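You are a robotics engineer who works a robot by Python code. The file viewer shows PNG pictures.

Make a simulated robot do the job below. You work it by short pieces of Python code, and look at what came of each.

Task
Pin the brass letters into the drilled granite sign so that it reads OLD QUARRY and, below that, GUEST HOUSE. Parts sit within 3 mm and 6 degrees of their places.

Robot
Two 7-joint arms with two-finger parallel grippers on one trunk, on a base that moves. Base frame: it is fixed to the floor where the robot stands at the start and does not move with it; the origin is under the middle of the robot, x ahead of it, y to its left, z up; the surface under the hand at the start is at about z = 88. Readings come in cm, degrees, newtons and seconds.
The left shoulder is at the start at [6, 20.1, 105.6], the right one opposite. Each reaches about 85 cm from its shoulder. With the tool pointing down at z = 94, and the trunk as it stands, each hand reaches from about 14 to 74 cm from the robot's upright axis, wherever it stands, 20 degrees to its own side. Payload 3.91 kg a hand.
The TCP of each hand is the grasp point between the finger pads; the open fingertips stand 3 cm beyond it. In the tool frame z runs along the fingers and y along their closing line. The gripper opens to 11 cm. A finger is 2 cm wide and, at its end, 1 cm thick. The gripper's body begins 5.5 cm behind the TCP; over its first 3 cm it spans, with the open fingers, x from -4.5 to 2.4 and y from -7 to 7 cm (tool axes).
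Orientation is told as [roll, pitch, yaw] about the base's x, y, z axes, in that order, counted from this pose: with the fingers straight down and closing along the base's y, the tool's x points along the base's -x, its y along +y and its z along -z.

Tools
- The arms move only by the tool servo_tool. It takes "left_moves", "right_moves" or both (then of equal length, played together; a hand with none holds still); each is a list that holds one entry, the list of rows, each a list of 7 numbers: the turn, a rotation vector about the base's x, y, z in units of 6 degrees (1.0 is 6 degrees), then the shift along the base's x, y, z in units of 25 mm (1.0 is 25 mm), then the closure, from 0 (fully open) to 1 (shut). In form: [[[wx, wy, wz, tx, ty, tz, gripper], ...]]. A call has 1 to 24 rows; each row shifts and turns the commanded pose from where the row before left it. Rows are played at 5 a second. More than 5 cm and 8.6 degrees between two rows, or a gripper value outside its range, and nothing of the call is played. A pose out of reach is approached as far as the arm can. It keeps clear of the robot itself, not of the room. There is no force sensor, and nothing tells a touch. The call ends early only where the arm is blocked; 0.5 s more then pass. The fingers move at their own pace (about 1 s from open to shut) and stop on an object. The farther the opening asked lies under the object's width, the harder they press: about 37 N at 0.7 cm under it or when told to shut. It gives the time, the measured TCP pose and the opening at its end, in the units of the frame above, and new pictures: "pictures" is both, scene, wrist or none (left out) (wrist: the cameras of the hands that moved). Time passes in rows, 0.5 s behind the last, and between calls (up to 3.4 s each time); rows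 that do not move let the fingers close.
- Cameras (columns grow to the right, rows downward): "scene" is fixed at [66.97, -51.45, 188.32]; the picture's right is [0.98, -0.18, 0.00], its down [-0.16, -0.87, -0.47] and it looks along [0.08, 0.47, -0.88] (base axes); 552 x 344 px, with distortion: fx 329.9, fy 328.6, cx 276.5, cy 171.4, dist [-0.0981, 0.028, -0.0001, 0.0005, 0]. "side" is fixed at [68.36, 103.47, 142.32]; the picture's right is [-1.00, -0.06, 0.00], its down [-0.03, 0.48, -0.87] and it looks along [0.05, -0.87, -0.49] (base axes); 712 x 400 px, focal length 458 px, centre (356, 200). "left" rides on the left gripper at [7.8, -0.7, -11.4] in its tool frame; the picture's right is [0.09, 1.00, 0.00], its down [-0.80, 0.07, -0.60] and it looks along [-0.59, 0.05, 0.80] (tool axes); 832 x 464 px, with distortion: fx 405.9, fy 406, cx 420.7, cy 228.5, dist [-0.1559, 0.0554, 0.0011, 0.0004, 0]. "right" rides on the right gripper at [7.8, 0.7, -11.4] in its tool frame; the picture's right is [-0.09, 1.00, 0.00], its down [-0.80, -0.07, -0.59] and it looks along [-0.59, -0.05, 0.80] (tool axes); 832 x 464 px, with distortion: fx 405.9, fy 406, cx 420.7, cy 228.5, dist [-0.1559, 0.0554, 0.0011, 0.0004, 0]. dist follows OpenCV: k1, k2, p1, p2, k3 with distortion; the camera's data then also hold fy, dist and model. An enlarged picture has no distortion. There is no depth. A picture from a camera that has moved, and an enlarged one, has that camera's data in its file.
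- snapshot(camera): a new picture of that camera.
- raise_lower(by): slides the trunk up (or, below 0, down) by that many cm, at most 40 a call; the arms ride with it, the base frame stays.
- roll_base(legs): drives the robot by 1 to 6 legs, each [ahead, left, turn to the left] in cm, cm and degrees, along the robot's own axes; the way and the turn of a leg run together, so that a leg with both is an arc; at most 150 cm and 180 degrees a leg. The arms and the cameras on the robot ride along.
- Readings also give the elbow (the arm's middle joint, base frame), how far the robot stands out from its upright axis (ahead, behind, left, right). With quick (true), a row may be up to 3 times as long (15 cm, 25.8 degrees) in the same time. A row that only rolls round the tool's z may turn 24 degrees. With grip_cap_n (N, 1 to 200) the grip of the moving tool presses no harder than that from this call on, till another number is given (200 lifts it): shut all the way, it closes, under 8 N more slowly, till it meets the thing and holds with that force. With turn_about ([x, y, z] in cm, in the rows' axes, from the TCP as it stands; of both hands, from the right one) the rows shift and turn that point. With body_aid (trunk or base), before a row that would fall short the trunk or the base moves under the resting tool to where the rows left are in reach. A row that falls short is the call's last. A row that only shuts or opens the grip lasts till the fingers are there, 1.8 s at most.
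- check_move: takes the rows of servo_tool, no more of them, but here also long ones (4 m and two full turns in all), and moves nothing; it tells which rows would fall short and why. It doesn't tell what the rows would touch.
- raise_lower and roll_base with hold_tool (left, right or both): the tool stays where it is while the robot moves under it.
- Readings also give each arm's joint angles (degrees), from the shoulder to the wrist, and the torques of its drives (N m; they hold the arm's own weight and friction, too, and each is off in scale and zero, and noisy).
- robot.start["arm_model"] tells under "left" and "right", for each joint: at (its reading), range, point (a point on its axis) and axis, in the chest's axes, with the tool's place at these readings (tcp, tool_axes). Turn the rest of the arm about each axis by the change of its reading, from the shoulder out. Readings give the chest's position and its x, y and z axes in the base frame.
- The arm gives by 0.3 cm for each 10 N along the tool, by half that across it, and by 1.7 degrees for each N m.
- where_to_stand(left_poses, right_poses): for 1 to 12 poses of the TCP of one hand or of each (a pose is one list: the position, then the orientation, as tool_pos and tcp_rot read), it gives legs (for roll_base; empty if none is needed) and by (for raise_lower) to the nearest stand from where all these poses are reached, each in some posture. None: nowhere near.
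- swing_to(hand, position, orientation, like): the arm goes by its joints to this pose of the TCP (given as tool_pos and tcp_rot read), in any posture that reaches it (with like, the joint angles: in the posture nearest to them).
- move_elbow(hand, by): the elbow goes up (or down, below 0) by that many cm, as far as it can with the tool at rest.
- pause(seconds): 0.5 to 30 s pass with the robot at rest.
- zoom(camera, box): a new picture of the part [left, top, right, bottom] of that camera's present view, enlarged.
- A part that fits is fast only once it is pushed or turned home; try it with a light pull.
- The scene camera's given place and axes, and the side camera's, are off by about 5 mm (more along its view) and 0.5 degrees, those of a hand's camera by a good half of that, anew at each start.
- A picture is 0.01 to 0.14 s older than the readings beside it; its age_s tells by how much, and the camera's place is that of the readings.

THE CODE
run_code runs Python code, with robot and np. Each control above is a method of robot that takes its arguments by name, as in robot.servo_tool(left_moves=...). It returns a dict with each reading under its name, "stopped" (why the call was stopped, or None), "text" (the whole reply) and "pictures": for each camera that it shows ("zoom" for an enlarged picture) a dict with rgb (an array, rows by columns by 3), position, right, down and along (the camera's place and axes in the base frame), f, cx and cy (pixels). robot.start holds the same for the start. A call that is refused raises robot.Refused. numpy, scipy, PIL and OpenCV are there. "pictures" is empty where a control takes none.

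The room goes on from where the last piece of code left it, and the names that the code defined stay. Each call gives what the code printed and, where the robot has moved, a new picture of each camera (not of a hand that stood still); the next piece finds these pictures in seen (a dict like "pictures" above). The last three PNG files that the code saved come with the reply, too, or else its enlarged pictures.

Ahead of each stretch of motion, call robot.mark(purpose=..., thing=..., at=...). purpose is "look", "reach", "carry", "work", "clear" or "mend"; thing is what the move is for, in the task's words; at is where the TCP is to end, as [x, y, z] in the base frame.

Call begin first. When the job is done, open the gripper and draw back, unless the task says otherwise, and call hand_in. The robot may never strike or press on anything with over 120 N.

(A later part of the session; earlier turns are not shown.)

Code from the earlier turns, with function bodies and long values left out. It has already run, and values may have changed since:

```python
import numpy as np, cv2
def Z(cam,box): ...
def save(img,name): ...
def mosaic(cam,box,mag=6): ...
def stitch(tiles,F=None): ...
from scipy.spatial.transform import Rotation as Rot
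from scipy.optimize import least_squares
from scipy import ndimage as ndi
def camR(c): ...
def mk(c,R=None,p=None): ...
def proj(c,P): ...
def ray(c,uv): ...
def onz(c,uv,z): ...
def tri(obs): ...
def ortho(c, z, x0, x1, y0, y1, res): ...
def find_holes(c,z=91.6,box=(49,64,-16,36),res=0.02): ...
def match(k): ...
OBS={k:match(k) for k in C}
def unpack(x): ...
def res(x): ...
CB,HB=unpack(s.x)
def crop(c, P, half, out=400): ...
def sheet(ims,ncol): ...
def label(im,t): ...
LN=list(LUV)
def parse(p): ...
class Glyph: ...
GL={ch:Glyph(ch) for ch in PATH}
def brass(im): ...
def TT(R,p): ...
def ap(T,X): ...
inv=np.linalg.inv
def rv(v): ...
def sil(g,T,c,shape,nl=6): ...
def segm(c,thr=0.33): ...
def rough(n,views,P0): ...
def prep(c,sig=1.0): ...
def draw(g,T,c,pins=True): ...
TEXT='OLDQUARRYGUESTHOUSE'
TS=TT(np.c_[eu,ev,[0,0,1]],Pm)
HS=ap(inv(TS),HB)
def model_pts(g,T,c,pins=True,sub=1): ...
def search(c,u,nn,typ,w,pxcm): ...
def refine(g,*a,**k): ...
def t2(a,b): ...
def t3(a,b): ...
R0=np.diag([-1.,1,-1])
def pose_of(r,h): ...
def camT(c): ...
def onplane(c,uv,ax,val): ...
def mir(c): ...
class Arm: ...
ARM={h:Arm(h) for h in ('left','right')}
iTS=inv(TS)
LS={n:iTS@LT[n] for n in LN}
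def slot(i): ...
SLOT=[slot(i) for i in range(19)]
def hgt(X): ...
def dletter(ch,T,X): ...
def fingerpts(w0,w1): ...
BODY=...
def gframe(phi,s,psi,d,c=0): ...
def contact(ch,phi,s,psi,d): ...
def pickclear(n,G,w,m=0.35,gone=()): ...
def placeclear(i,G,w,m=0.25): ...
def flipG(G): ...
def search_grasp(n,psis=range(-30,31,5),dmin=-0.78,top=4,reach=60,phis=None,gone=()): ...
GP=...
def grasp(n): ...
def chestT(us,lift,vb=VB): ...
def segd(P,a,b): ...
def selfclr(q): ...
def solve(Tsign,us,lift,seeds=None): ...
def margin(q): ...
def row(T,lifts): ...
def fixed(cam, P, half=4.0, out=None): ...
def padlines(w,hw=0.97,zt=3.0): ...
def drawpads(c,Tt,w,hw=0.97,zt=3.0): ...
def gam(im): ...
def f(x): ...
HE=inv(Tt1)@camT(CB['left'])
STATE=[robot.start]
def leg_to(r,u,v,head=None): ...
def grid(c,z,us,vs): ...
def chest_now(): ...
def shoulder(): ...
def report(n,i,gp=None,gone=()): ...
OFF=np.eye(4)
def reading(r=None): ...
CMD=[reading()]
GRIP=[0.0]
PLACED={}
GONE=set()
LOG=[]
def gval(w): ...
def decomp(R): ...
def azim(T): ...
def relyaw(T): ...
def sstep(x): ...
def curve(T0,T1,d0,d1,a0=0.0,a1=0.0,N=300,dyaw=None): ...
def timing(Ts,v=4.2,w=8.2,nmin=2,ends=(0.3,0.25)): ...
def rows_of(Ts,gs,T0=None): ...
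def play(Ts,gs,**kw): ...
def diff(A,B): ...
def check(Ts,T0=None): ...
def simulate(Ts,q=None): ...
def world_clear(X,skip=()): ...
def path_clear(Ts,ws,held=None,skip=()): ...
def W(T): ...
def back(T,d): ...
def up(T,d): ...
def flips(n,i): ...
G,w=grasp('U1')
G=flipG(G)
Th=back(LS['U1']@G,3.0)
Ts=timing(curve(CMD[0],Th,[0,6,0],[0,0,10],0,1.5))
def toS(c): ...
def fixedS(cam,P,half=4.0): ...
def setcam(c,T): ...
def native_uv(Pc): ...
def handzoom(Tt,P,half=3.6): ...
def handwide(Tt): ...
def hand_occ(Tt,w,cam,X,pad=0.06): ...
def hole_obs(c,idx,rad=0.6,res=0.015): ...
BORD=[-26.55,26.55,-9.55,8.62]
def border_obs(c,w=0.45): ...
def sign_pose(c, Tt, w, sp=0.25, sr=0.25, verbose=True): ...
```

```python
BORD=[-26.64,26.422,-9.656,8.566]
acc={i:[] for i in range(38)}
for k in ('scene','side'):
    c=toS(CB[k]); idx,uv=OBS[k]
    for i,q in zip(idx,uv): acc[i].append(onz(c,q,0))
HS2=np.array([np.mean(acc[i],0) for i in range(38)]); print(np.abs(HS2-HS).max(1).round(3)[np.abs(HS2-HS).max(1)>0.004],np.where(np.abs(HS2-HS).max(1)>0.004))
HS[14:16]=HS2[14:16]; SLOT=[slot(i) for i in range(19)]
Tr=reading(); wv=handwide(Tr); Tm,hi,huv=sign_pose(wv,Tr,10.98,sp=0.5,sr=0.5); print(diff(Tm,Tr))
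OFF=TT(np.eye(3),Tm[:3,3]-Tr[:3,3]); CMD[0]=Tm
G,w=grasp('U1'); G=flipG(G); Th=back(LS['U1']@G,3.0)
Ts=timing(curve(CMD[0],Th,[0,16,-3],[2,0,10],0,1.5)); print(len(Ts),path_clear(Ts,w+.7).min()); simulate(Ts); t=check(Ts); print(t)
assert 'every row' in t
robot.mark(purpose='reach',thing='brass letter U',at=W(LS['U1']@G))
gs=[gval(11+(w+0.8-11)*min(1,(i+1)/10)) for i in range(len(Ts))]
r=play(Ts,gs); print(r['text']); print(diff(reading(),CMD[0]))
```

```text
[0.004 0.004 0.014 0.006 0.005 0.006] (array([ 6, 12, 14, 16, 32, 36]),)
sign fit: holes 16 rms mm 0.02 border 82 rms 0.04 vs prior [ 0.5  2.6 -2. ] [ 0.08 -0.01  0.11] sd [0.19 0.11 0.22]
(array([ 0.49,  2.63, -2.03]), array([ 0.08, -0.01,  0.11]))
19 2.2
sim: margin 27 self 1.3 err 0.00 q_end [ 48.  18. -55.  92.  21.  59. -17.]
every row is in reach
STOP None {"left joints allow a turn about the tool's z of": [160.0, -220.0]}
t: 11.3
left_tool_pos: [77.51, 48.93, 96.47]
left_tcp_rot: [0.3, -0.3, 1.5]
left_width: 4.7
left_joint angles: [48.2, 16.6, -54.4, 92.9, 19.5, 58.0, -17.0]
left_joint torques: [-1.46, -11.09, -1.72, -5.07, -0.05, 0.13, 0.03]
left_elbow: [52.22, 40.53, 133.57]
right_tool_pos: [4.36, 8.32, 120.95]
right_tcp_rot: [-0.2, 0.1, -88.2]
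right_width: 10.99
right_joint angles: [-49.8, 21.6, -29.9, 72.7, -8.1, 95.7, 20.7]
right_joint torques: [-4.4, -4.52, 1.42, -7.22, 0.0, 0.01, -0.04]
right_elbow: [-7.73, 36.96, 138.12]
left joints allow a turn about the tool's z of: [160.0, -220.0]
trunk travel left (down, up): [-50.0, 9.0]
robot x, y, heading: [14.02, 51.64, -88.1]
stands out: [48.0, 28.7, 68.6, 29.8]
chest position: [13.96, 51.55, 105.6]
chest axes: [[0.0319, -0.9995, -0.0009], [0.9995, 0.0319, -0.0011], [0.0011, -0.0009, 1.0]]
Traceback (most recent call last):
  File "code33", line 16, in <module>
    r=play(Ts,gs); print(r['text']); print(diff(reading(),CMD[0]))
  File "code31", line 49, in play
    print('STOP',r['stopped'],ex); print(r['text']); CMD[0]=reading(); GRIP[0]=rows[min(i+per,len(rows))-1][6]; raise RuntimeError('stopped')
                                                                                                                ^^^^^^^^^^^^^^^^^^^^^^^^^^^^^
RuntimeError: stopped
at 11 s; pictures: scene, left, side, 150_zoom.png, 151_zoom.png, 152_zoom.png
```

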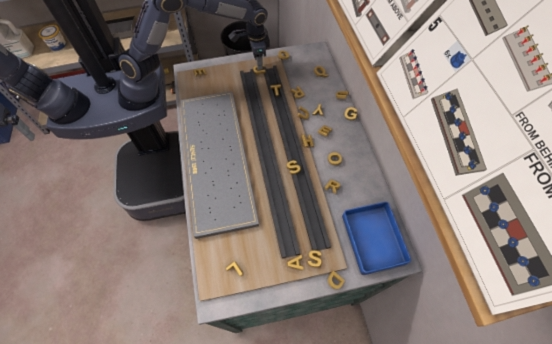

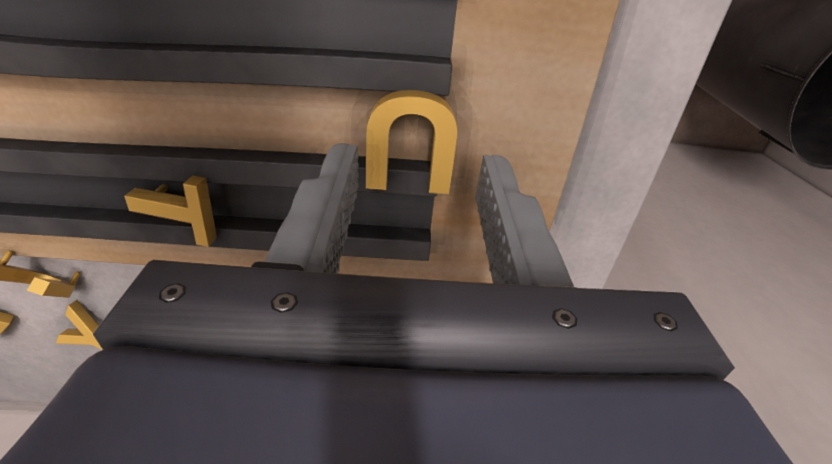

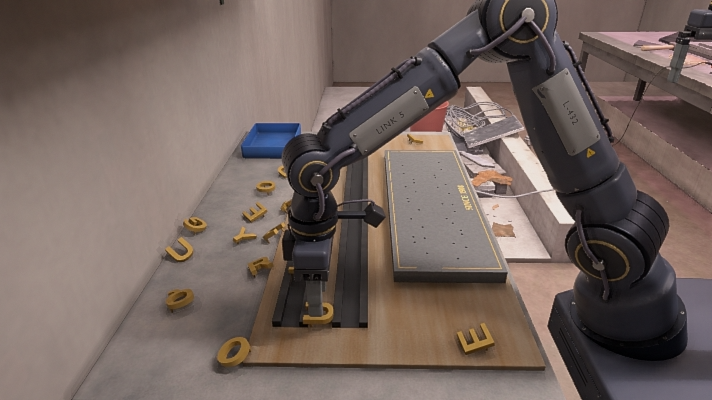

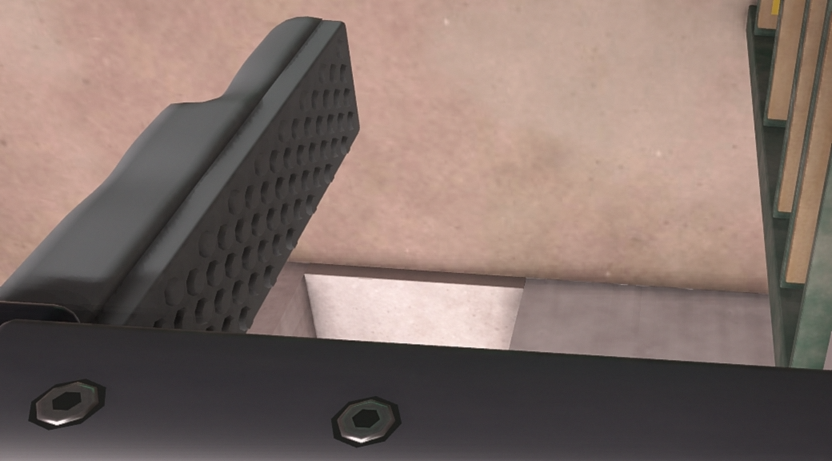

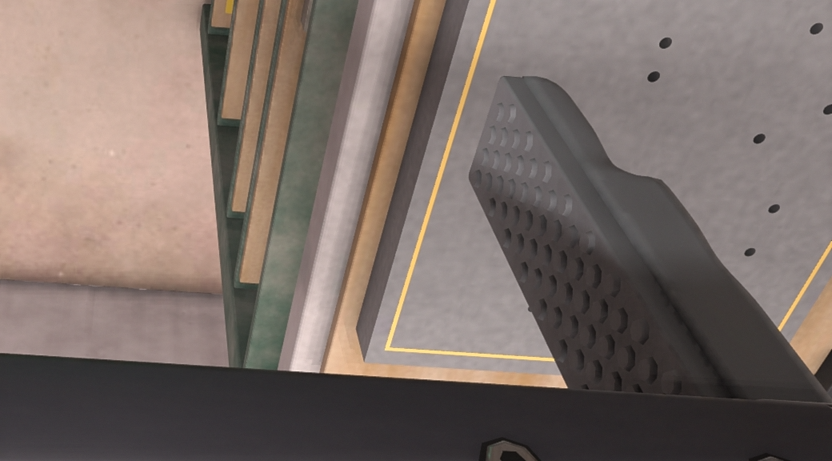

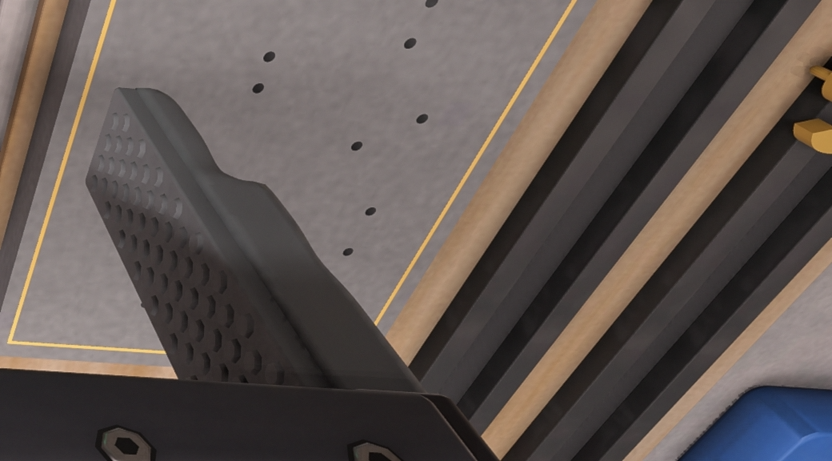

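```python
def play(Ts,gs,**kw):
    rows=rows_of(Ts,gs); nc=int(np.ceil(len(rows)/24)); per=int(np.ceil(len(rows)/nc))
    for i in range(0,len(rows),per):
        r=robot.servo_tool(left_moves=[rows[i:i+per]],**kw); STATE.append(r)
        ex={k:v for k,v in r.items() if k not in robot.start and k!='pictures' and 'allow a turn' not in k}
        if ex: print('EXTRA',ex)
        if r['stopped'] or any('short' in k for k in ex): 
            print('STOP',r['stopped']); print(r['text']); CMD[0]=reading(); GRIP[0]=rows[min(i+per,len(rows))-1][6]; raise RuntimeError('stopped')
    CMD[0]=Ts[-1].copy(); GRIP[0]=rows[-1][6]; return r
CMD[0]=Th.copy()
_mp=model_pts
def model_pts(g,T,c,pins=True,sub=1):
    X,u,nn,typ=_mp(g,T,c,pins,sub)
    if 'occ' in c:
        Xw=ap(T,X); k=~hand_occ(c['occ'][0],c['occ'][1],c['p'],Xw)
        k&=hgt(Xw)>-0.03
        X,u,nn,typ=X[k],u[k],nn[k],typ[k]
    return X,u,nn,typ
def width(): return STATE[-1]['left_width']
def fviews(P,Tt,half=3.6):
    vs=[crop(fixedS(k,P,half+0.4),P,half,300) for k in ('scene','side')]
    for v in vs: v['occ']=(Tt,width())
    return vs
def rprior(Tref,sp,sr):
    def f(T): return np.r_[(T[:3,3]-Tref[:3,3])/sp,np.degrees(Rot.from_matrix(T[:3,:3]@Tref[:3,:3].T).as_rotvec())/sr]*0.012
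    return f
def show(g,T,views,name='look.png',S=440):
    ims=[]
    for c in views:
        cc=crop({k:v for k,v in c.items() if k!='sm'},T[:3,3]-T[:3,2]*0.6,3.6,S); im=draw(g,T,cc)
        if 'occ' in c and c.get('hand'):
            cc['rgb']=im; im=drawpads(cc,c['occ'][0],c['occ'][1]+0.2)
        ims.append(im)
    save(np.hstack(ims),name)
def pick_look(n,refit=True):
    g=GL[n[0]]; Tr=reading(); P=LS[n][:3,3]; fv=fviews(P,Tr)
    if refit:
        T,_,_,st=refine(g,LS[n],fv,ws=(.15,.1,.08,.06),prior=rprior(LS[n],0.01,0.3)); d=diff(T,LS[n]); print('fixed views',st,'moved',d)
    hv=crop(handzoom(Tr,P-LS[n][:3,2]*0.5,4.0),P-LS[n][:3,2]*0.5,3.9,560); hv['occ']=(Tr,width()); hv['hand']=1
    def pr(T): return np.r_[(T[:3,3]-LS[n][:3,3])/0.15*0.012,np.degrees(Rot.from_matrix(T[:3,:3]@LS[n][:3,:3].T).as_rotvec())/0.25*0.012*4]
    T2,_,_,st=refine(g,LS[n],[hv],ws=(.4,.3,.2,.12,.08,.06,.05),prior=pr)
    Tm=LS[n]@inv(T2)@Tr
    print('hand view',st,'true-reading',diff(Tm,Tr),'true-cmd',diff(Tm,CMD[0]))
    hv2=setcam(hv,Tm@inv(Tr)@camT(hv)); hv2['occ']=(Tm,width())
    show(g,LS[n],[hv2]+fv); LOG.append(('pick',n,Tm,STATE[-1],CMD[0].copy())); return Tm
Tm=pick_look('U1')
```

```text
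fixed views [(0.79, 0.078, 0, 19), (0.86, 0.05, 30, 9)] moved (array([ 0.23, -0.03, -0.24]), array([-0.09,  0.  ,  0.03]))
hand view [(0.99, 0.017, 0, 0)] true-reading (array([-1.61, -0.2 ,  1.18]), array([-0.05, -0.01,  0.14])) true-cmd (array([-3.41, -1.13, -0.7 ]), array([ 0.22,  0.34, -0.16]))
at 11 s; pictures: look.png
```

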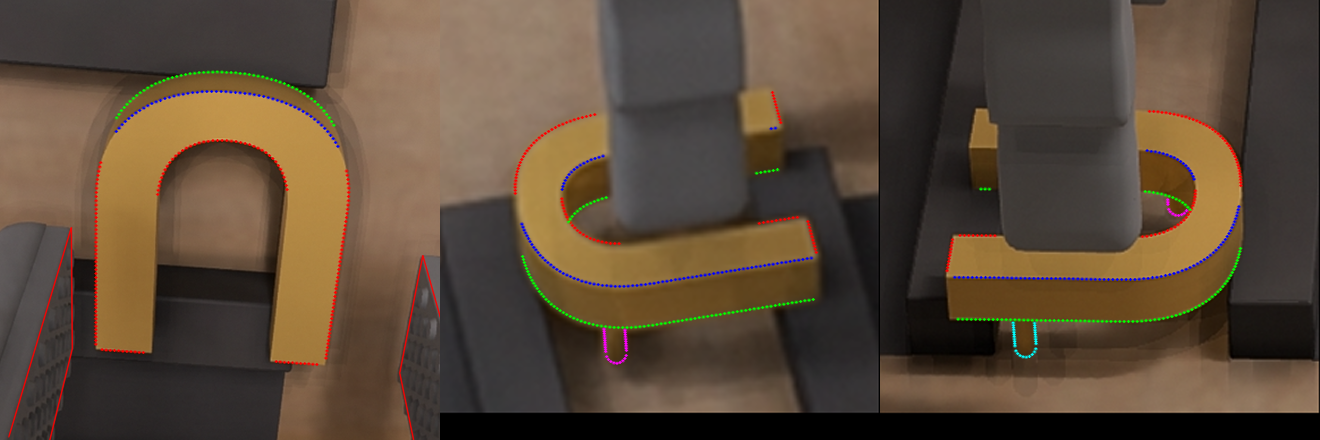

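```python
def interp(A,B,f,fr=None):
    fr=f if fr is None else fr
    return TT(rv(np.degrees(Rot.from_matrix(B[:3,:3]@A[:3,:3].T).as_rotvec())*fr)@A[:3,:3],A[:3,3]+f*(B[:3,3]-A[:3,3]))
def descend(T0,Tg,axis,fl=(0.6,1,1,1),fa=(0.2,0.55,0.87,1)):
    d=Tg[:3,3]-T0[:3,3]; da=axis*(d@axis); dl=d-da; out=[]
    for a,b in zip(fl,fa):
        T=interp(T0,Tg,0,a); T[:3,3]=T0[:3,3]+a*dl+b*da; out.append(T)
    return out
CMD[0]=Tm; Tg=LS['U1']@G
Ts=descend(Tm,Tg,Tg[:3,2]); print(path_clear(Ts,w+.75))
r=play(Ts,GRIP[0])
Tm=pick_look('U1')
```

```text
[1.6 0.7 0.4 0.4]
fixed views [(0.69, 0.088, 0, 17), (0.87, 0.048, 0, 9)] moved (array([ 0.2 , -0.04, -0.21]), array([-0.03, -0.01,  0.09]))
hand view [(0.93, 0.016, 0, 0)] true-reading (array([-0.85,  0.05, -0.25]), array([ 0.  , -0.01,  0.02])) true-cmd (array([0.38, 0.69, 1.18]), array([-0.13, -0.17,  0.32]))
at 12 s; pictures: scene, left, side, look.png
```

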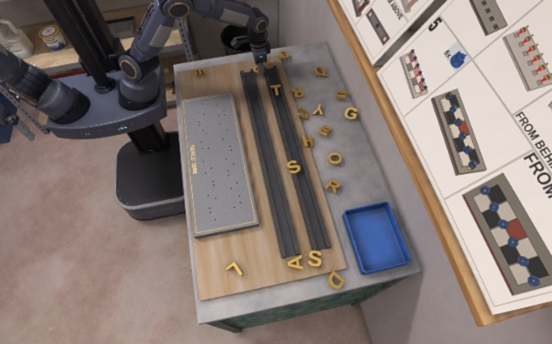

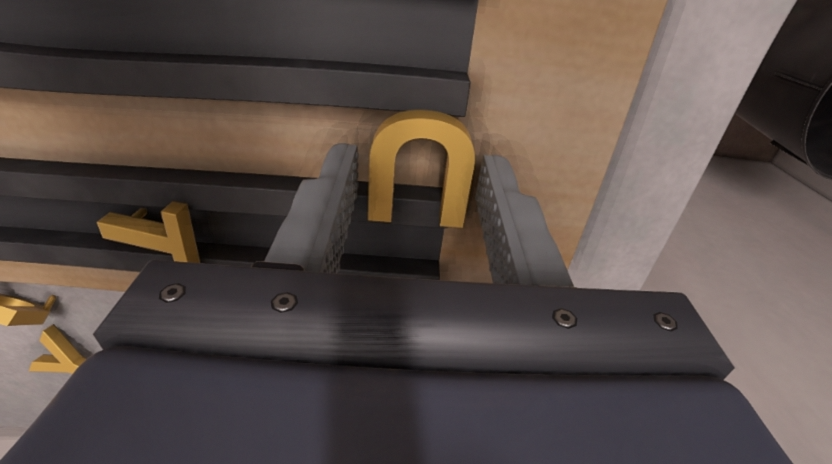

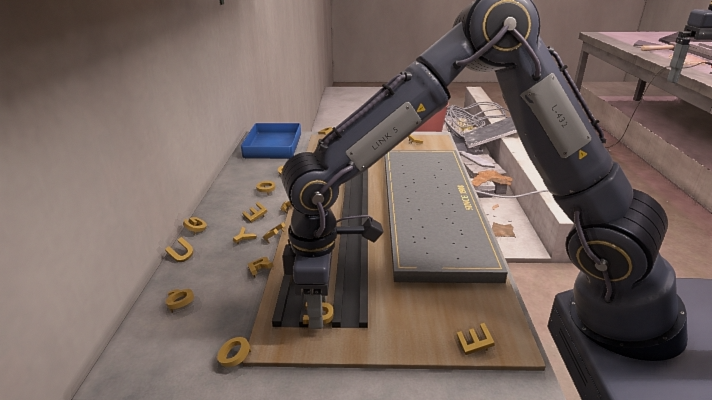

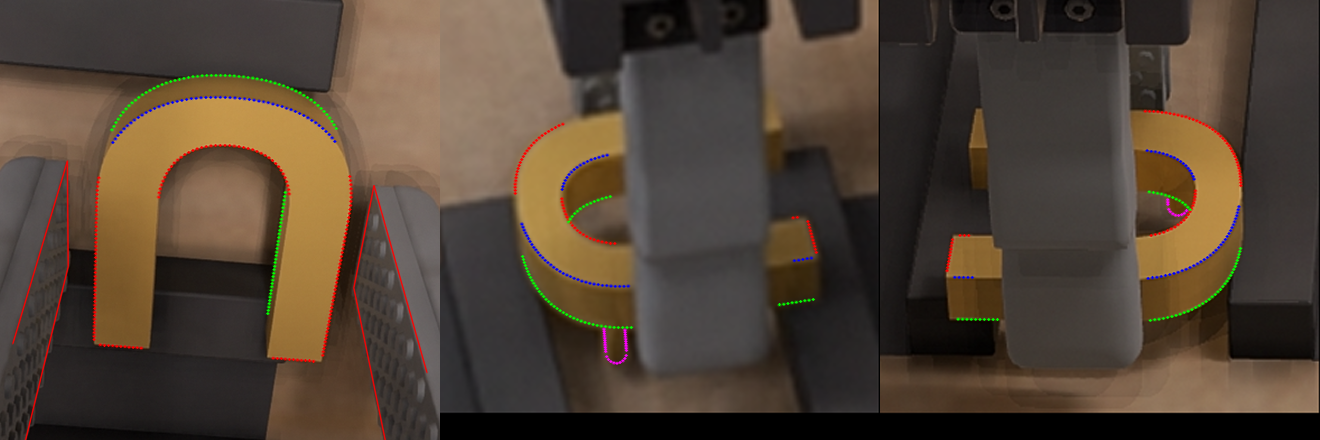

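```python
def grip(w,n=3):
    gs=[gval(w+0.1)]+[gval(max(w-0.9,0))]*(n-1)
    r=play([CMD[0]]*n,gs); print('width',r['left_width'],'of',round(w,2)); return r
def inhand(n,H0,free=0.3):
    # letter pose in the tool frame from the hand camera alone
    g=GL[n[0]]; Tr=reading(); T=Tr@H0; P=T[:3,3]-T[:3,2]*0.5
    hv=crop(handzoom(Tr,P,4.0),P,3.9,560); hv['occ']=(Tr,width()+0.1); hv['hand']=1
    T2,_,_,st=refine(g,T,[hv],ws=(free,.2,.12,.08,.06,.05),prior=rprior(T,1,10))
    H=inv(Tr)@T2; print('in hand',st,'change (tool axes)',diff(H,H0)); show(g,T2,[hv]); return H
CMD[0]=Tm; H0_=inv(Tm)@LS['U1']
r=grip(w); HH=inhand('U1',H0_); print(diff(reading(),Tm))
```

```text
width 3.86 of 3.93
in hand [(0.92, 0.015, 0, 0)] change (tool axes) (array([-0.17, -0.67,  0.05]), array([ 0.25,  0.02, -0.31]))
(array([ 2.15, -0.29,  0.05]), array([-0.  ,  0.11, -0.02]))
at 14 s; pictures: scene, left, side, look.png
```

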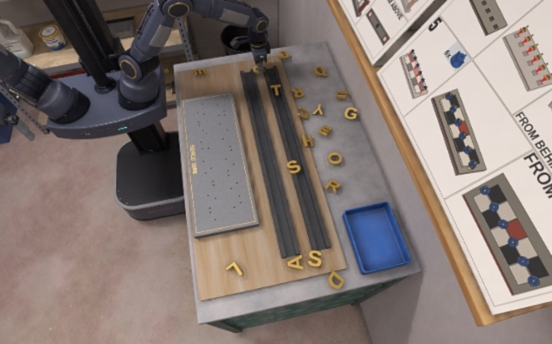

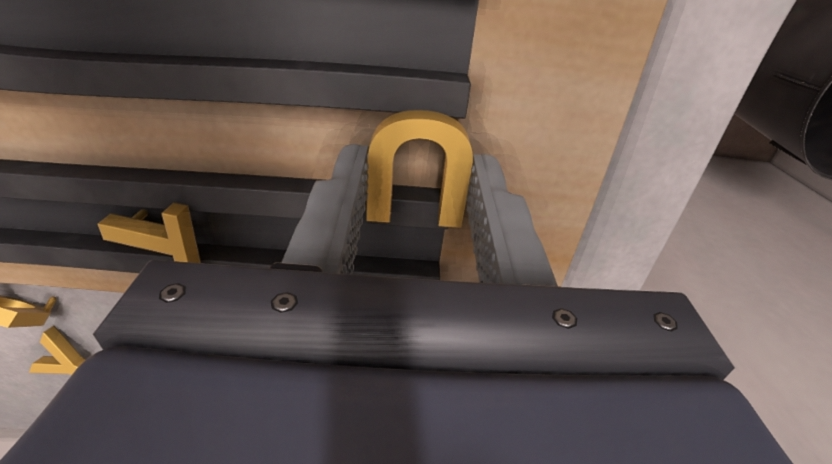

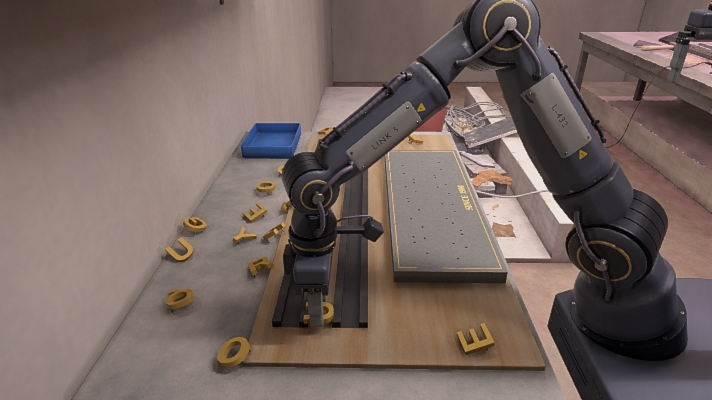

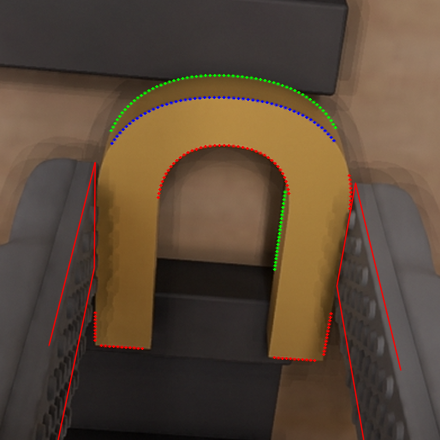

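```python
def carry(n,i,H,hov=0.6,lift=7,go=True,d0=None,d1=None,a0=2.0,**kw):
    Th=up(SLOT[i],1.0+hov)@inv(H); T0=CMD[0]
    Ts=timing(curve(T0,Th,[0,0,lift+3] if d0 is None else d0,[0,0,lift] if d1 is None else d1,a0,1.0,**kw))
    GONE.add(n); cl=path_clear(Ts,width(),held=(n[0],H)); print(len(Ts),'rows, clear',cl[:5],cl[5:-3].min() if len(cl)>8 else '',cl[-3:]); simulate(Ts); t=check(Ts); print(t)
    if not go: return Ts
    assert 'every row' in t
    robot.mark(purpose='carry',thing='brass letter '+n[0],at=W(SLOT[i]@inv(H)))
    return play(Ts,GRIP[0])
def local_fix(c):
    # small shift of a fixed camera's picture, from the holes it shows
    ho=hole_obs(c,[j for j in range(38) if j//2 not in PLACED],rad=0.42)
    if len(ho)<2: return c,None
    e=np.median([uv-proj(c,HS[i]) for i,uv in ho],0); d=dict(c); d['cx']+=e[0]; d['cy']+=e[1]; return d,(len(ho),np.round(e,2).tolist())
def place_look(n,i,H,wide=True,held=True,Tl=None):
    g=GL[n[0]]; Tr=reading(); w=width()
    Tm,hi,huv=sign_pose(handwide(Tr),Tr,w)
    T=Tm@H if Tl is None else Tl; P=T[:3,3]-T[:3,2]*0.7
    hv=crop(handzoom(Tm,P,4.2),P,4.0,600); hv['occ']=(Tm,w+0.1); hv['hand']=1
    fv=[];inf=[]
    for k in ('scene','side'):
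        c,e=local_fix(fixedS(k,P,4.2)); inf.append(e); v=crop(c,P,3.8,320); v['occ']=(Tm,w+0.1); v['w']=0.7; fv.append(v)
    Th_,_,_,st0=refine(g,T,[hv],ws=(.25,.15,.1,.07,.05),prior=rprior(T,1,10))
    T2,_,_,st=refine(g,Th_,[hv]+fv,ws=(.12,.08,.06,.05),prior=rprior(T,1,10))
    H2=inv(Tm)@T2
    print('fixed shifts',inf,'fit',st,'| hand-only minus joint',diff(Th_,T2))
    print('slip',diff(H2,H),'tool true-cmd',diff(Tm,CMD[0]))
    tips=ap(T2,np.c_[g.pins,[-1.9,-1.9]]); base=ap(T2,np.c_[g.pins,[-.9,-.9]])
    print('PIN TIPS minus holes mm',np.round((tips-HS[2*i:2*i+2])*10,2).tolist(),'letter vs slot',diff(T2,SLOT[i]))
    X=ap(Tm,fingerpts(w,w)); print('fingertip z mm %.1f'%(X[:,2].min()*10),'torques',STATE[-1]['left_joint torques'])
    show(g,T2,[hv]+fv); LOG.append(('place',n,Tm,STATE[-1],CMD[0].copy())); return Tm,T2,H2
r=carry('U1',4,HH)
Tm,Tl,HH=place_look('U1',4,HH)
```

```text
14 rows, clear [0.7 2.7 4.7 5.8 6.4] 4.6 [3.4 1.6 0.6]
sim: margin 53 self 3.9 err 0.00 q_end [  1.  28. -39.  88.   1.  58.  55.]
every row is in reach
sign fit: holes 14 rms mm 0.01 border 49 rms 0.05 vs prior [-0.9 -0.3  0.4] [-0.11  0.04  0.15] sd [0.05 0.06 0.03]
fixed shifts [(10, [-0.13, -0.13]), (21, [0.02, -0.06])] fit [(0.9, 0.034, 0, 0), (0.52, 0.057, 0, 0), (0.96, 0.054, 28, 0)] | hand-only minus joint (array([ 0.02, -0.14,  0.36]), array([-0.09, -0.01,  0.03]))
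slip (array([-0.13,  0.03,  0.35]), array([-0.08, -0.02,  0.02])) tool true-cmd (array([ 0.35, -0.24, -0.28]), array([-0.2 , -0.05, -0.27]))
PIN TIPS minus holes mm [[0.4, -0.18, 5.35], [0.25, -0.32, 5.41]] letter vs slot (array([ 0.34, -0.19, 15.38]), array([-0.18,  0.03, -0.28]))
fingertip z mm 18.1 torques [-4.64, -11.72, 0.42, -5.42, 0.01, 0.02, -0.01]
at 17 s; pictures: scene, left, side, look.png
```

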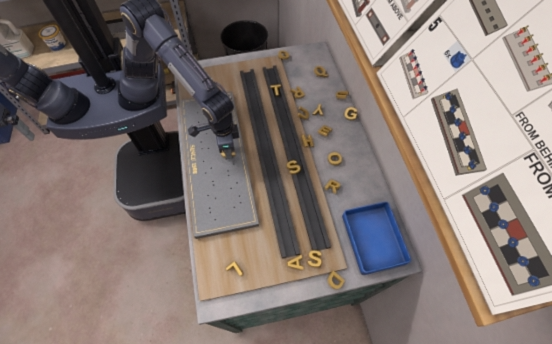

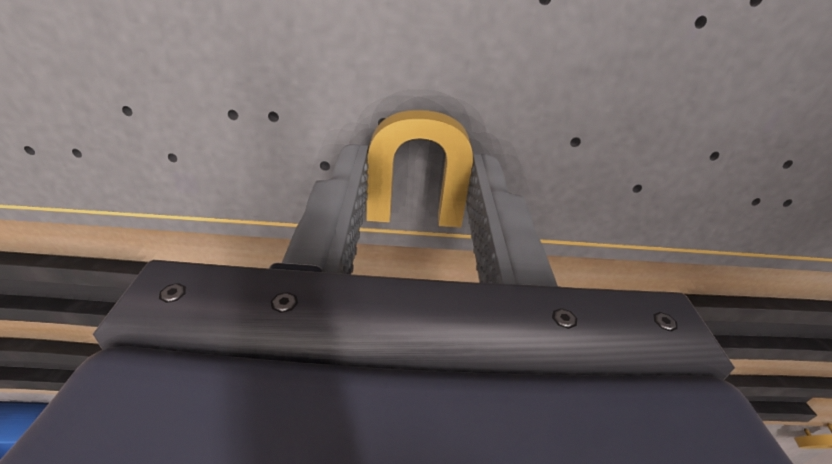

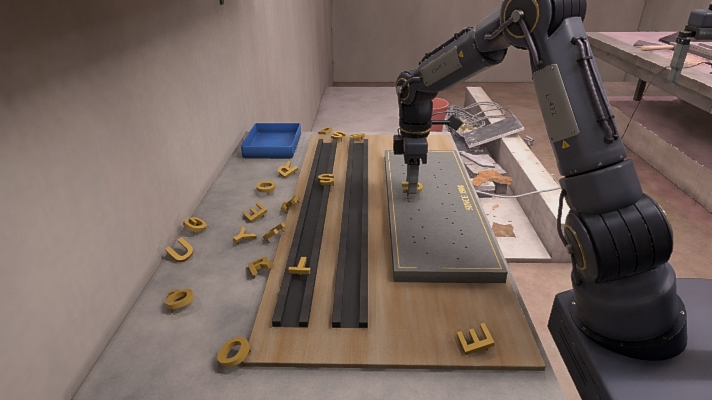

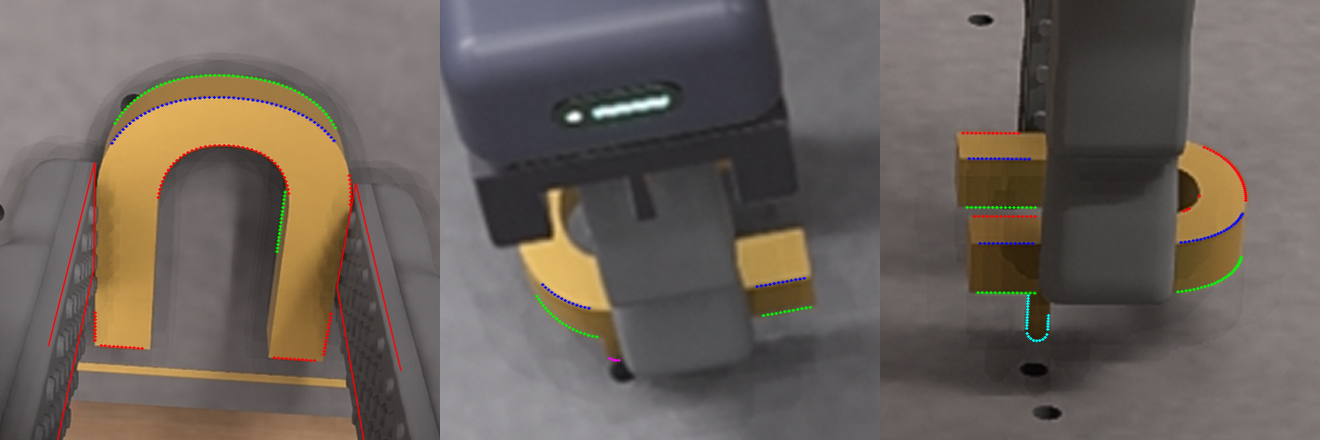

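```python
EZ=np.array([0,0,1.])
CMD[0]=Tm; Tg=up(SLOT[4],0.5)@inv(HH)
robot.mark(purpose='carry',thing='brass letter U',at=W(SLOT[4]@inv(HH)))
r=play(descend(Tm,Tg,EZ,fl=(1,1,1,1),fa=(0.2,0.45,0.72,1)),GRIP[0])
Tm,Tl,HH=place_look('U1',4,HH)
```

```text
sign fit: holes 13 rms mm 0.01 border 46 rms 0.01 vs prior [-2.  -0.5 -0.5] [-0.07 -0.04  0.23] sd [0.05 0.05 0.03]
fixed shifts [(10, [-0.08, -0.18]), (20, [0.01, -0.04])] fit [(0.85, 0.029, 0, 0), (0.65, 0.054, 0, 0), (0.97, 0.039, 11, 0)] | hand-only minus joint (array([ 0.01, -0.1 ,  0.24]), array([-0.11,  0.1 ,  0.06]))
slip (array([ 0.04, -0.  , -0.06]), array([ 0.07, -0.07, -0.01])) tool true-cmd (array([0.41, 0.23, 0.61]), array([0.26, 0.05, 0.19]))
PIN TIPS minus holes mm [[0.39, 0.34, -4.28], [0.43, 0.48, -4.4]] letter vs slot (array([0.4 , 0.31, 5.66]), array([ 0.33, -0.02,  0.2 ]))
fingertip z mm 8.3 torques [-4.79, -11.19, 0.49, -6.28, 0.11, -0.1, 0.02]
at 18 s; pictures: scene, left, side, look.png
```

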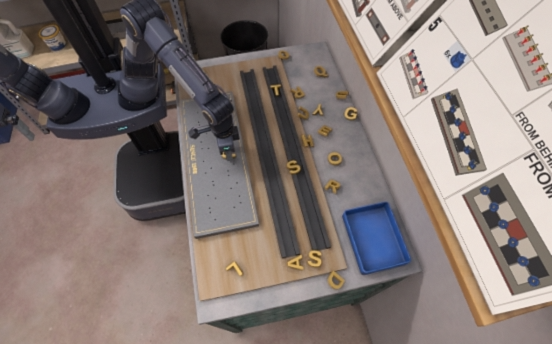

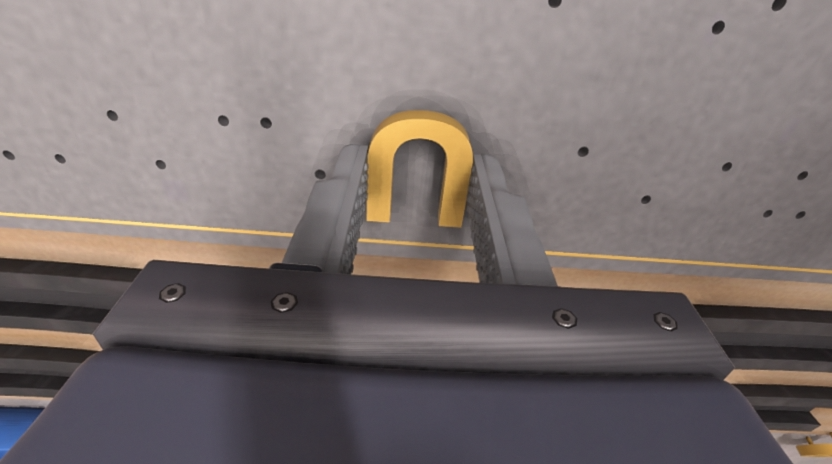

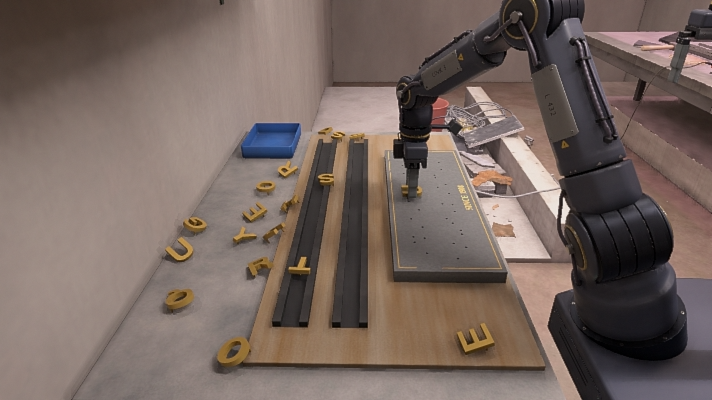

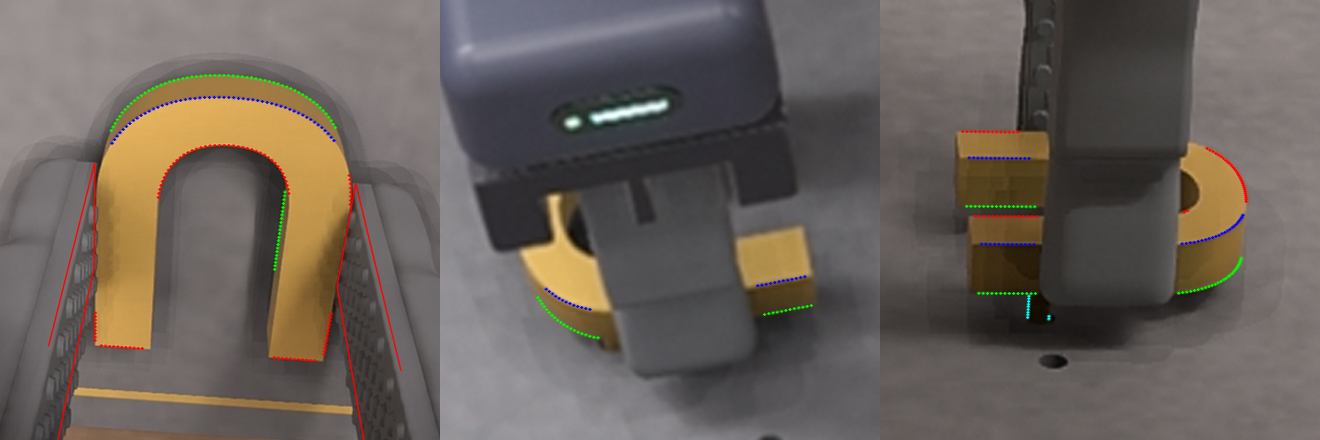

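```python
robot.mark(purpose='work',thing='brass letter U',at=W(SLOT[4]@inv(HH)))
C0=CMD[0].copy()
r=play([up(C0,-d) for d in (0.3,0.6,0.9,1.15,1.15)],GRIP[0])
Tm,Tl,HH=place_look('U1',4,HH)
```

```text
sign fit: holes 12 rms mm 0.01 border 46 rms 0.02 vs prior [ 0.1 -0.8  0.3] [-0.19  0.01  0.19] sd [0.05 0.05 0.03]
fixed shifts [(10, [-0.15, -0.13]), (17, [-0.01, -0.04])] fit [(0.88, 0.033, 0, 0), (0.63, 0.09, 0, 0), (0.98, 0.038, 0, 0)] | hand-only minus joint (array([ 0.01, -0.11,  0.27]), array([-0.03,  0.11,  0.02]))
slip (array([-0.06,  0.01,  0.03]), array([-0.02,  0.2 , -0.05])) tool true-cmd (array([0.34, 0.25, 6.49]), array([ 0.14, -0.  ,  0.16]))
PIN TIPS minus holes mm [[0.33, 0.26, -10.0], [0.38, 0.4, -9.97]] letter vs slot (array([0.34, 0.33, 0.01]), array([ 0.01, -0.05,  0.22]))
fingertip z mm 2.8 torques [-4.41, -5.65, 1.33, -3.38, 0.49, -0.61, 0.11]
at 19 s; pictures: scene, left, side, look.png
```

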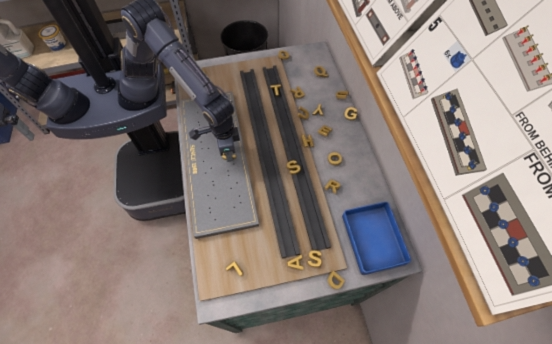

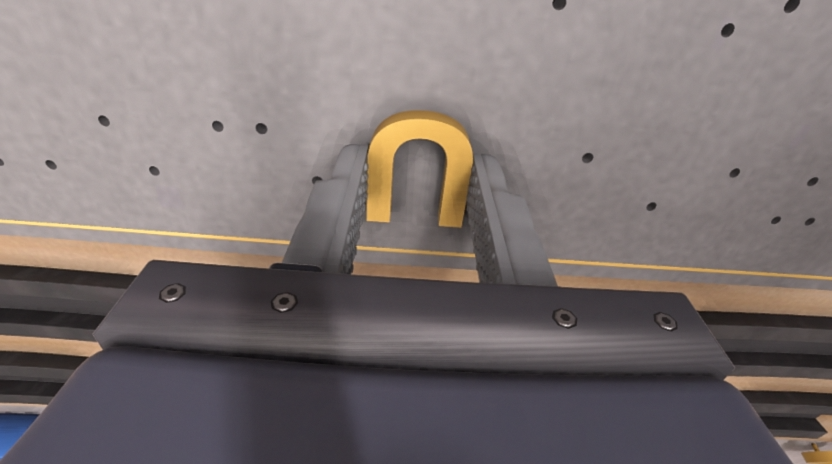

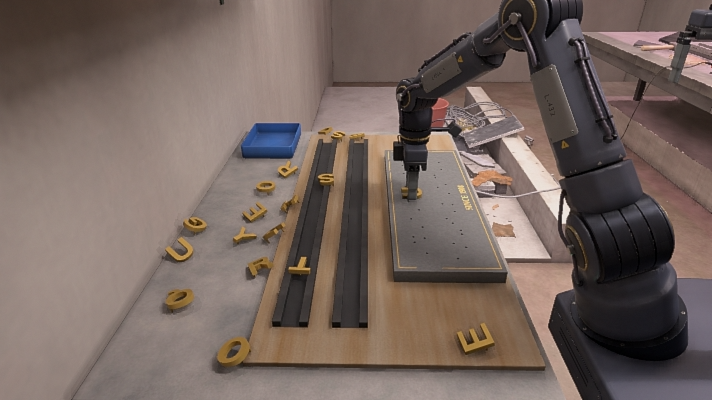

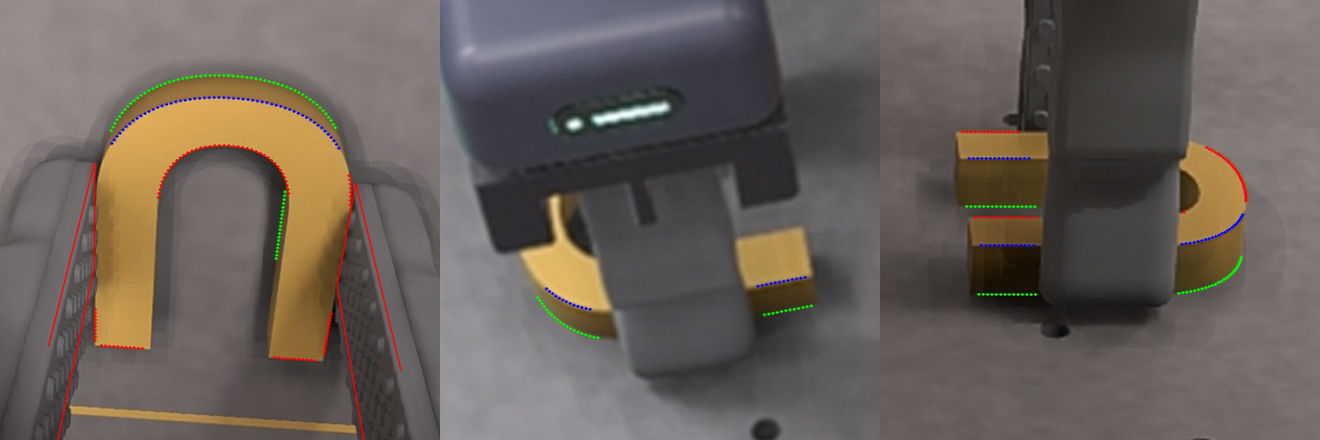

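```python
C0=CMD[0].copy(); dz=Tm[2,3]-C0[2,3]+0.17
r=play([up(C0,d*dz) for d in (0.5,0.85,1,1)],GRIP[0])
Tm,Tl,HH=place_look('U1',4,HH)
```

```text
sign fit: holes 12 rms mm 0.01 border 47 rms 0.02 vs prior [-0.6 -0.1  0.6] [-0.15 -0.03  0.19] sd [0.05 0.05 0.03]
fixed shifts [(10, [-0.09, -0.13]), (17, [0.06, -0.02])] fit [(0.88, 0.032, 0, 0), (0.63, 0.056, 0, 0), (0.96, 0.052, 1, 0)] | hand-only minus joint (array([ 0.02, -0.11,  0.29]), array([-0.  ,  0.03,  0.01]))
slip (array([-0.01,  0.  ,  0.04]), array([-0.03,  0.03, -0.01])) tool true-cmd (array([ 0.49, -0.16,  0.23]), array([0.28, 0.16, 0.15]))
PIN TIPS minus holes mm [[0.36, -0.05, -8.04], [0.41, 0.1, -8.17]] letter vs slot (array([ 0.43, -0.01,  1.89]), array([0.12, 0.13, 0.22]))
fingertip z mm 4.6 torques [-5.58, -12.28, 0.66, -6.55, 0.3, -0.27, 0.05]
at 20 s; pictures: scene, side, look.png
```

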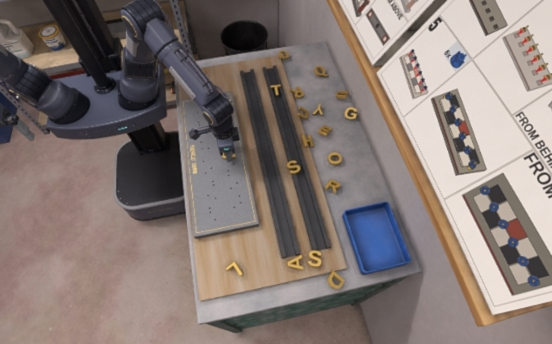

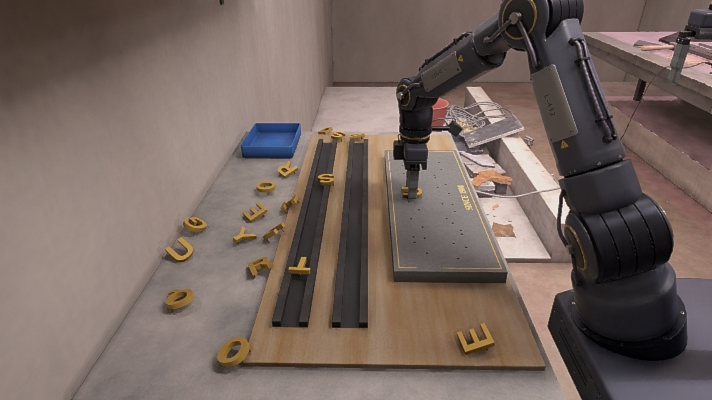

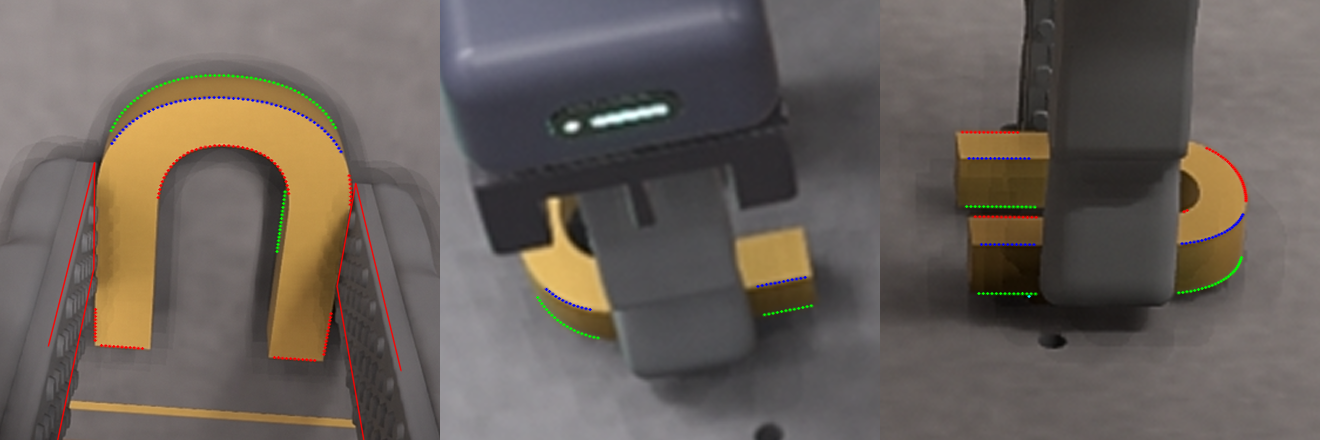

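```python
def force(r,r0):
    q=np.array(r['left_joint angles']); T,P,A=ARM['left'].fk(q,True); J=np.cross(A,T[:3,3]-P)/100
    dt=np.array(r['left_joint torques'])-np.array(r0['left_joint torques'])
    return np.round(chest_now()[:3,:3]@np.linalg.lstsq(J,-dt,rcond=None)[0],1)
print('first press force',force(STATE[-2],STATE[-4]),'pull',force(STATE[-1],STATE[-4])); RFREE=STATE[-4]
CMD[0]=Tm; Tg=SLOT[4]@inv(HH)
robot.mark(purpose='work',thing='brass letter U',at=W(Tg))
r=play([up(Tg,d) for d in (0.7,1.2,1.35,1.1,0.7,0.3,-0.1,-0.5,-0.9,-1.25,-1.4,-1.4,-1.4,-1.4)],GRIP[0])
print('force',force(r,RFREE))
Tm,Tl,HH=place_look('U1',4,HH)
```

```text
first press force [-5.8 -0.3 16.1] pull [-2.  -0.  -1.7]
force [-4.1 -0.7 27.5]
sign fit: holes 11 rms mm 0.01 border 45 rms 0.02 vs prior [-0.3  0.1  1.4] [-0.06  0.04  0.31] sd [0.05 0.05 0.03]
fixed shifts [(10, [-0.02, 0.17]), (16, [0.03, -0.05])] fit [(0.95, 0.034, 0, 0), (0.62, 0.04, 0, 0), (0.98, 0.034, 0, 0)] | hand-only minus joint (array([ 0.01, -0.11,  0.25]), array([-0.06, -0.03,  0.02]))
slip (array([-0.06, -0.04, -2.14]), array([-0.51,  0.2 , -0.08])) tool true-cmd (array([ 0.04,  0.15, 11.88]), array([ 0.21, -0.5 ,  0.14]))
PIN TIPS minus holes mm [[0.25, 0.22, -9.98], [0.3, 0.36, -9.99]] letter vs slot (array([0.28, 0.29, 0.01]), array([0.01, 0.01, 0.22]))
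fingertip z mm 0.4 torques [-2.06, -1.69, 1.13, 0.12, 0.49, -0.46, 0.11]
at 23 s; pictures: scene, left, side, look.png
```

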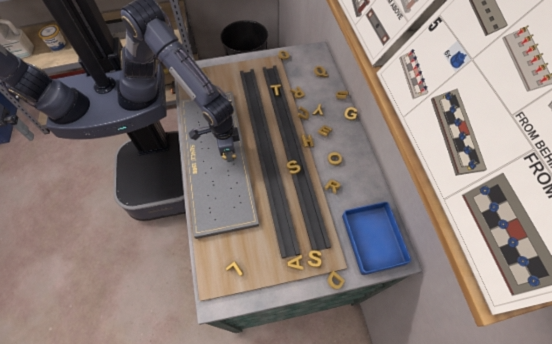

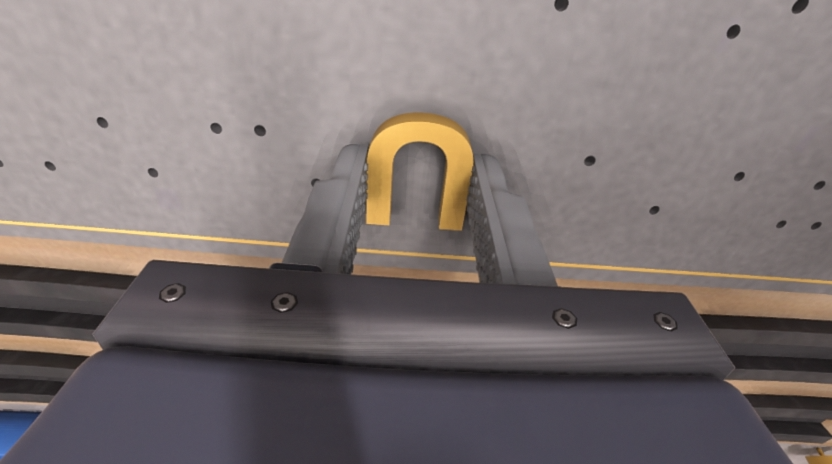

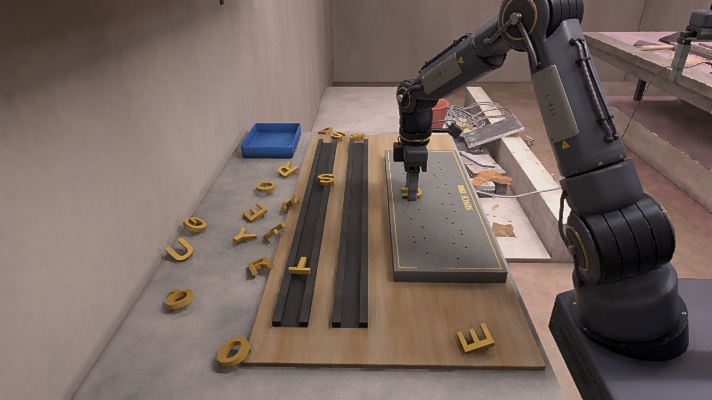

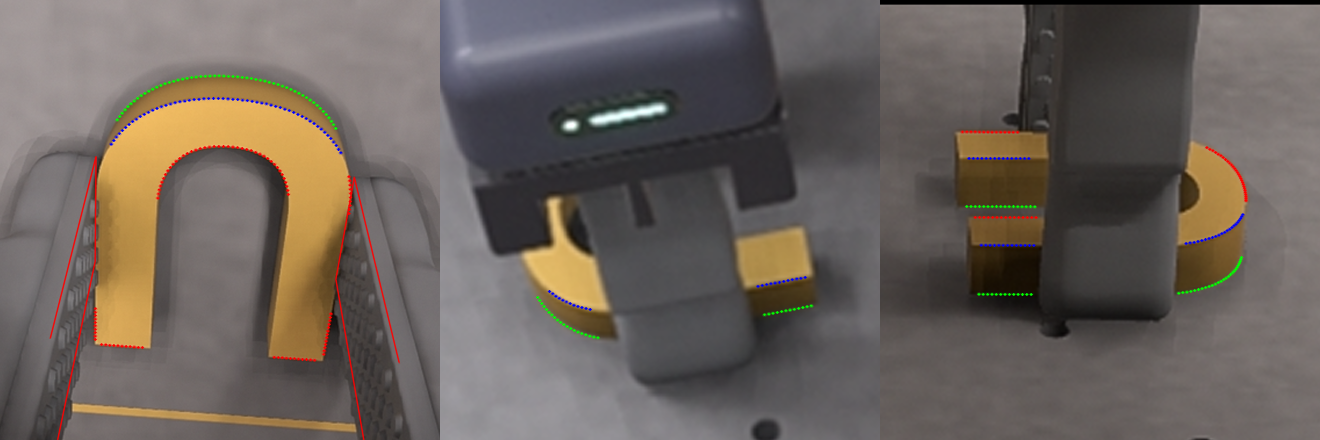

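```python
C0=CMD[0].copy(); dz=Tm[2,3]-C0[2,3]+0.12
r=play([up(C0,d*dz) for d in (0.4,0.75,0.93,1,1)],GRIP[0])
print('force',force(r,RFREE))
Tm,Tl,HH=place_look('U1',4,HH)
```

```text
force [ 0.6  0.1 -0.7]
sign fit: holes 12 rms mm 0.01 border 44 rms 0.02 vs prior [-0.5  0.7  0.4] [-0.1   0.05  0.18] sd [0.05 0.05 0.03]
fixed shifts [(10, [-0.1, -0.14]), (17, [0.02, -0.06])] fit [(0.95, 0.034, 0, 0), (0.57, 0.068, 0, 0), (0.95, 0.044, 0, 0)] | hand-only minus joint (array([ 0.01, -0.09,  0.23]), array([-0.02, -0.02,  0.01]))
slip (array([-0.02, -0.02, -0.  ]), array([ 0.04,  0.  , -0.04])) tool true-cmd (array([ 0.02,  0.36, -0.22]), array([-0.03, -0.28,  0.21]))
PIN TIPS minus holes mm [[0.08, 0.25, -8.99], [0.17, 0.46, -9.01]] letter vs slot (array([0.19, 0.44, 1.  ]), array([-0.23,  0.19,  0.33]))
fingertip z mm 1.5 torques [-4.66, -11.95, 0.16, -5.35, 0.05, 0.07, 0.03]
at 24 s; pictures: scene, side, look.png
```

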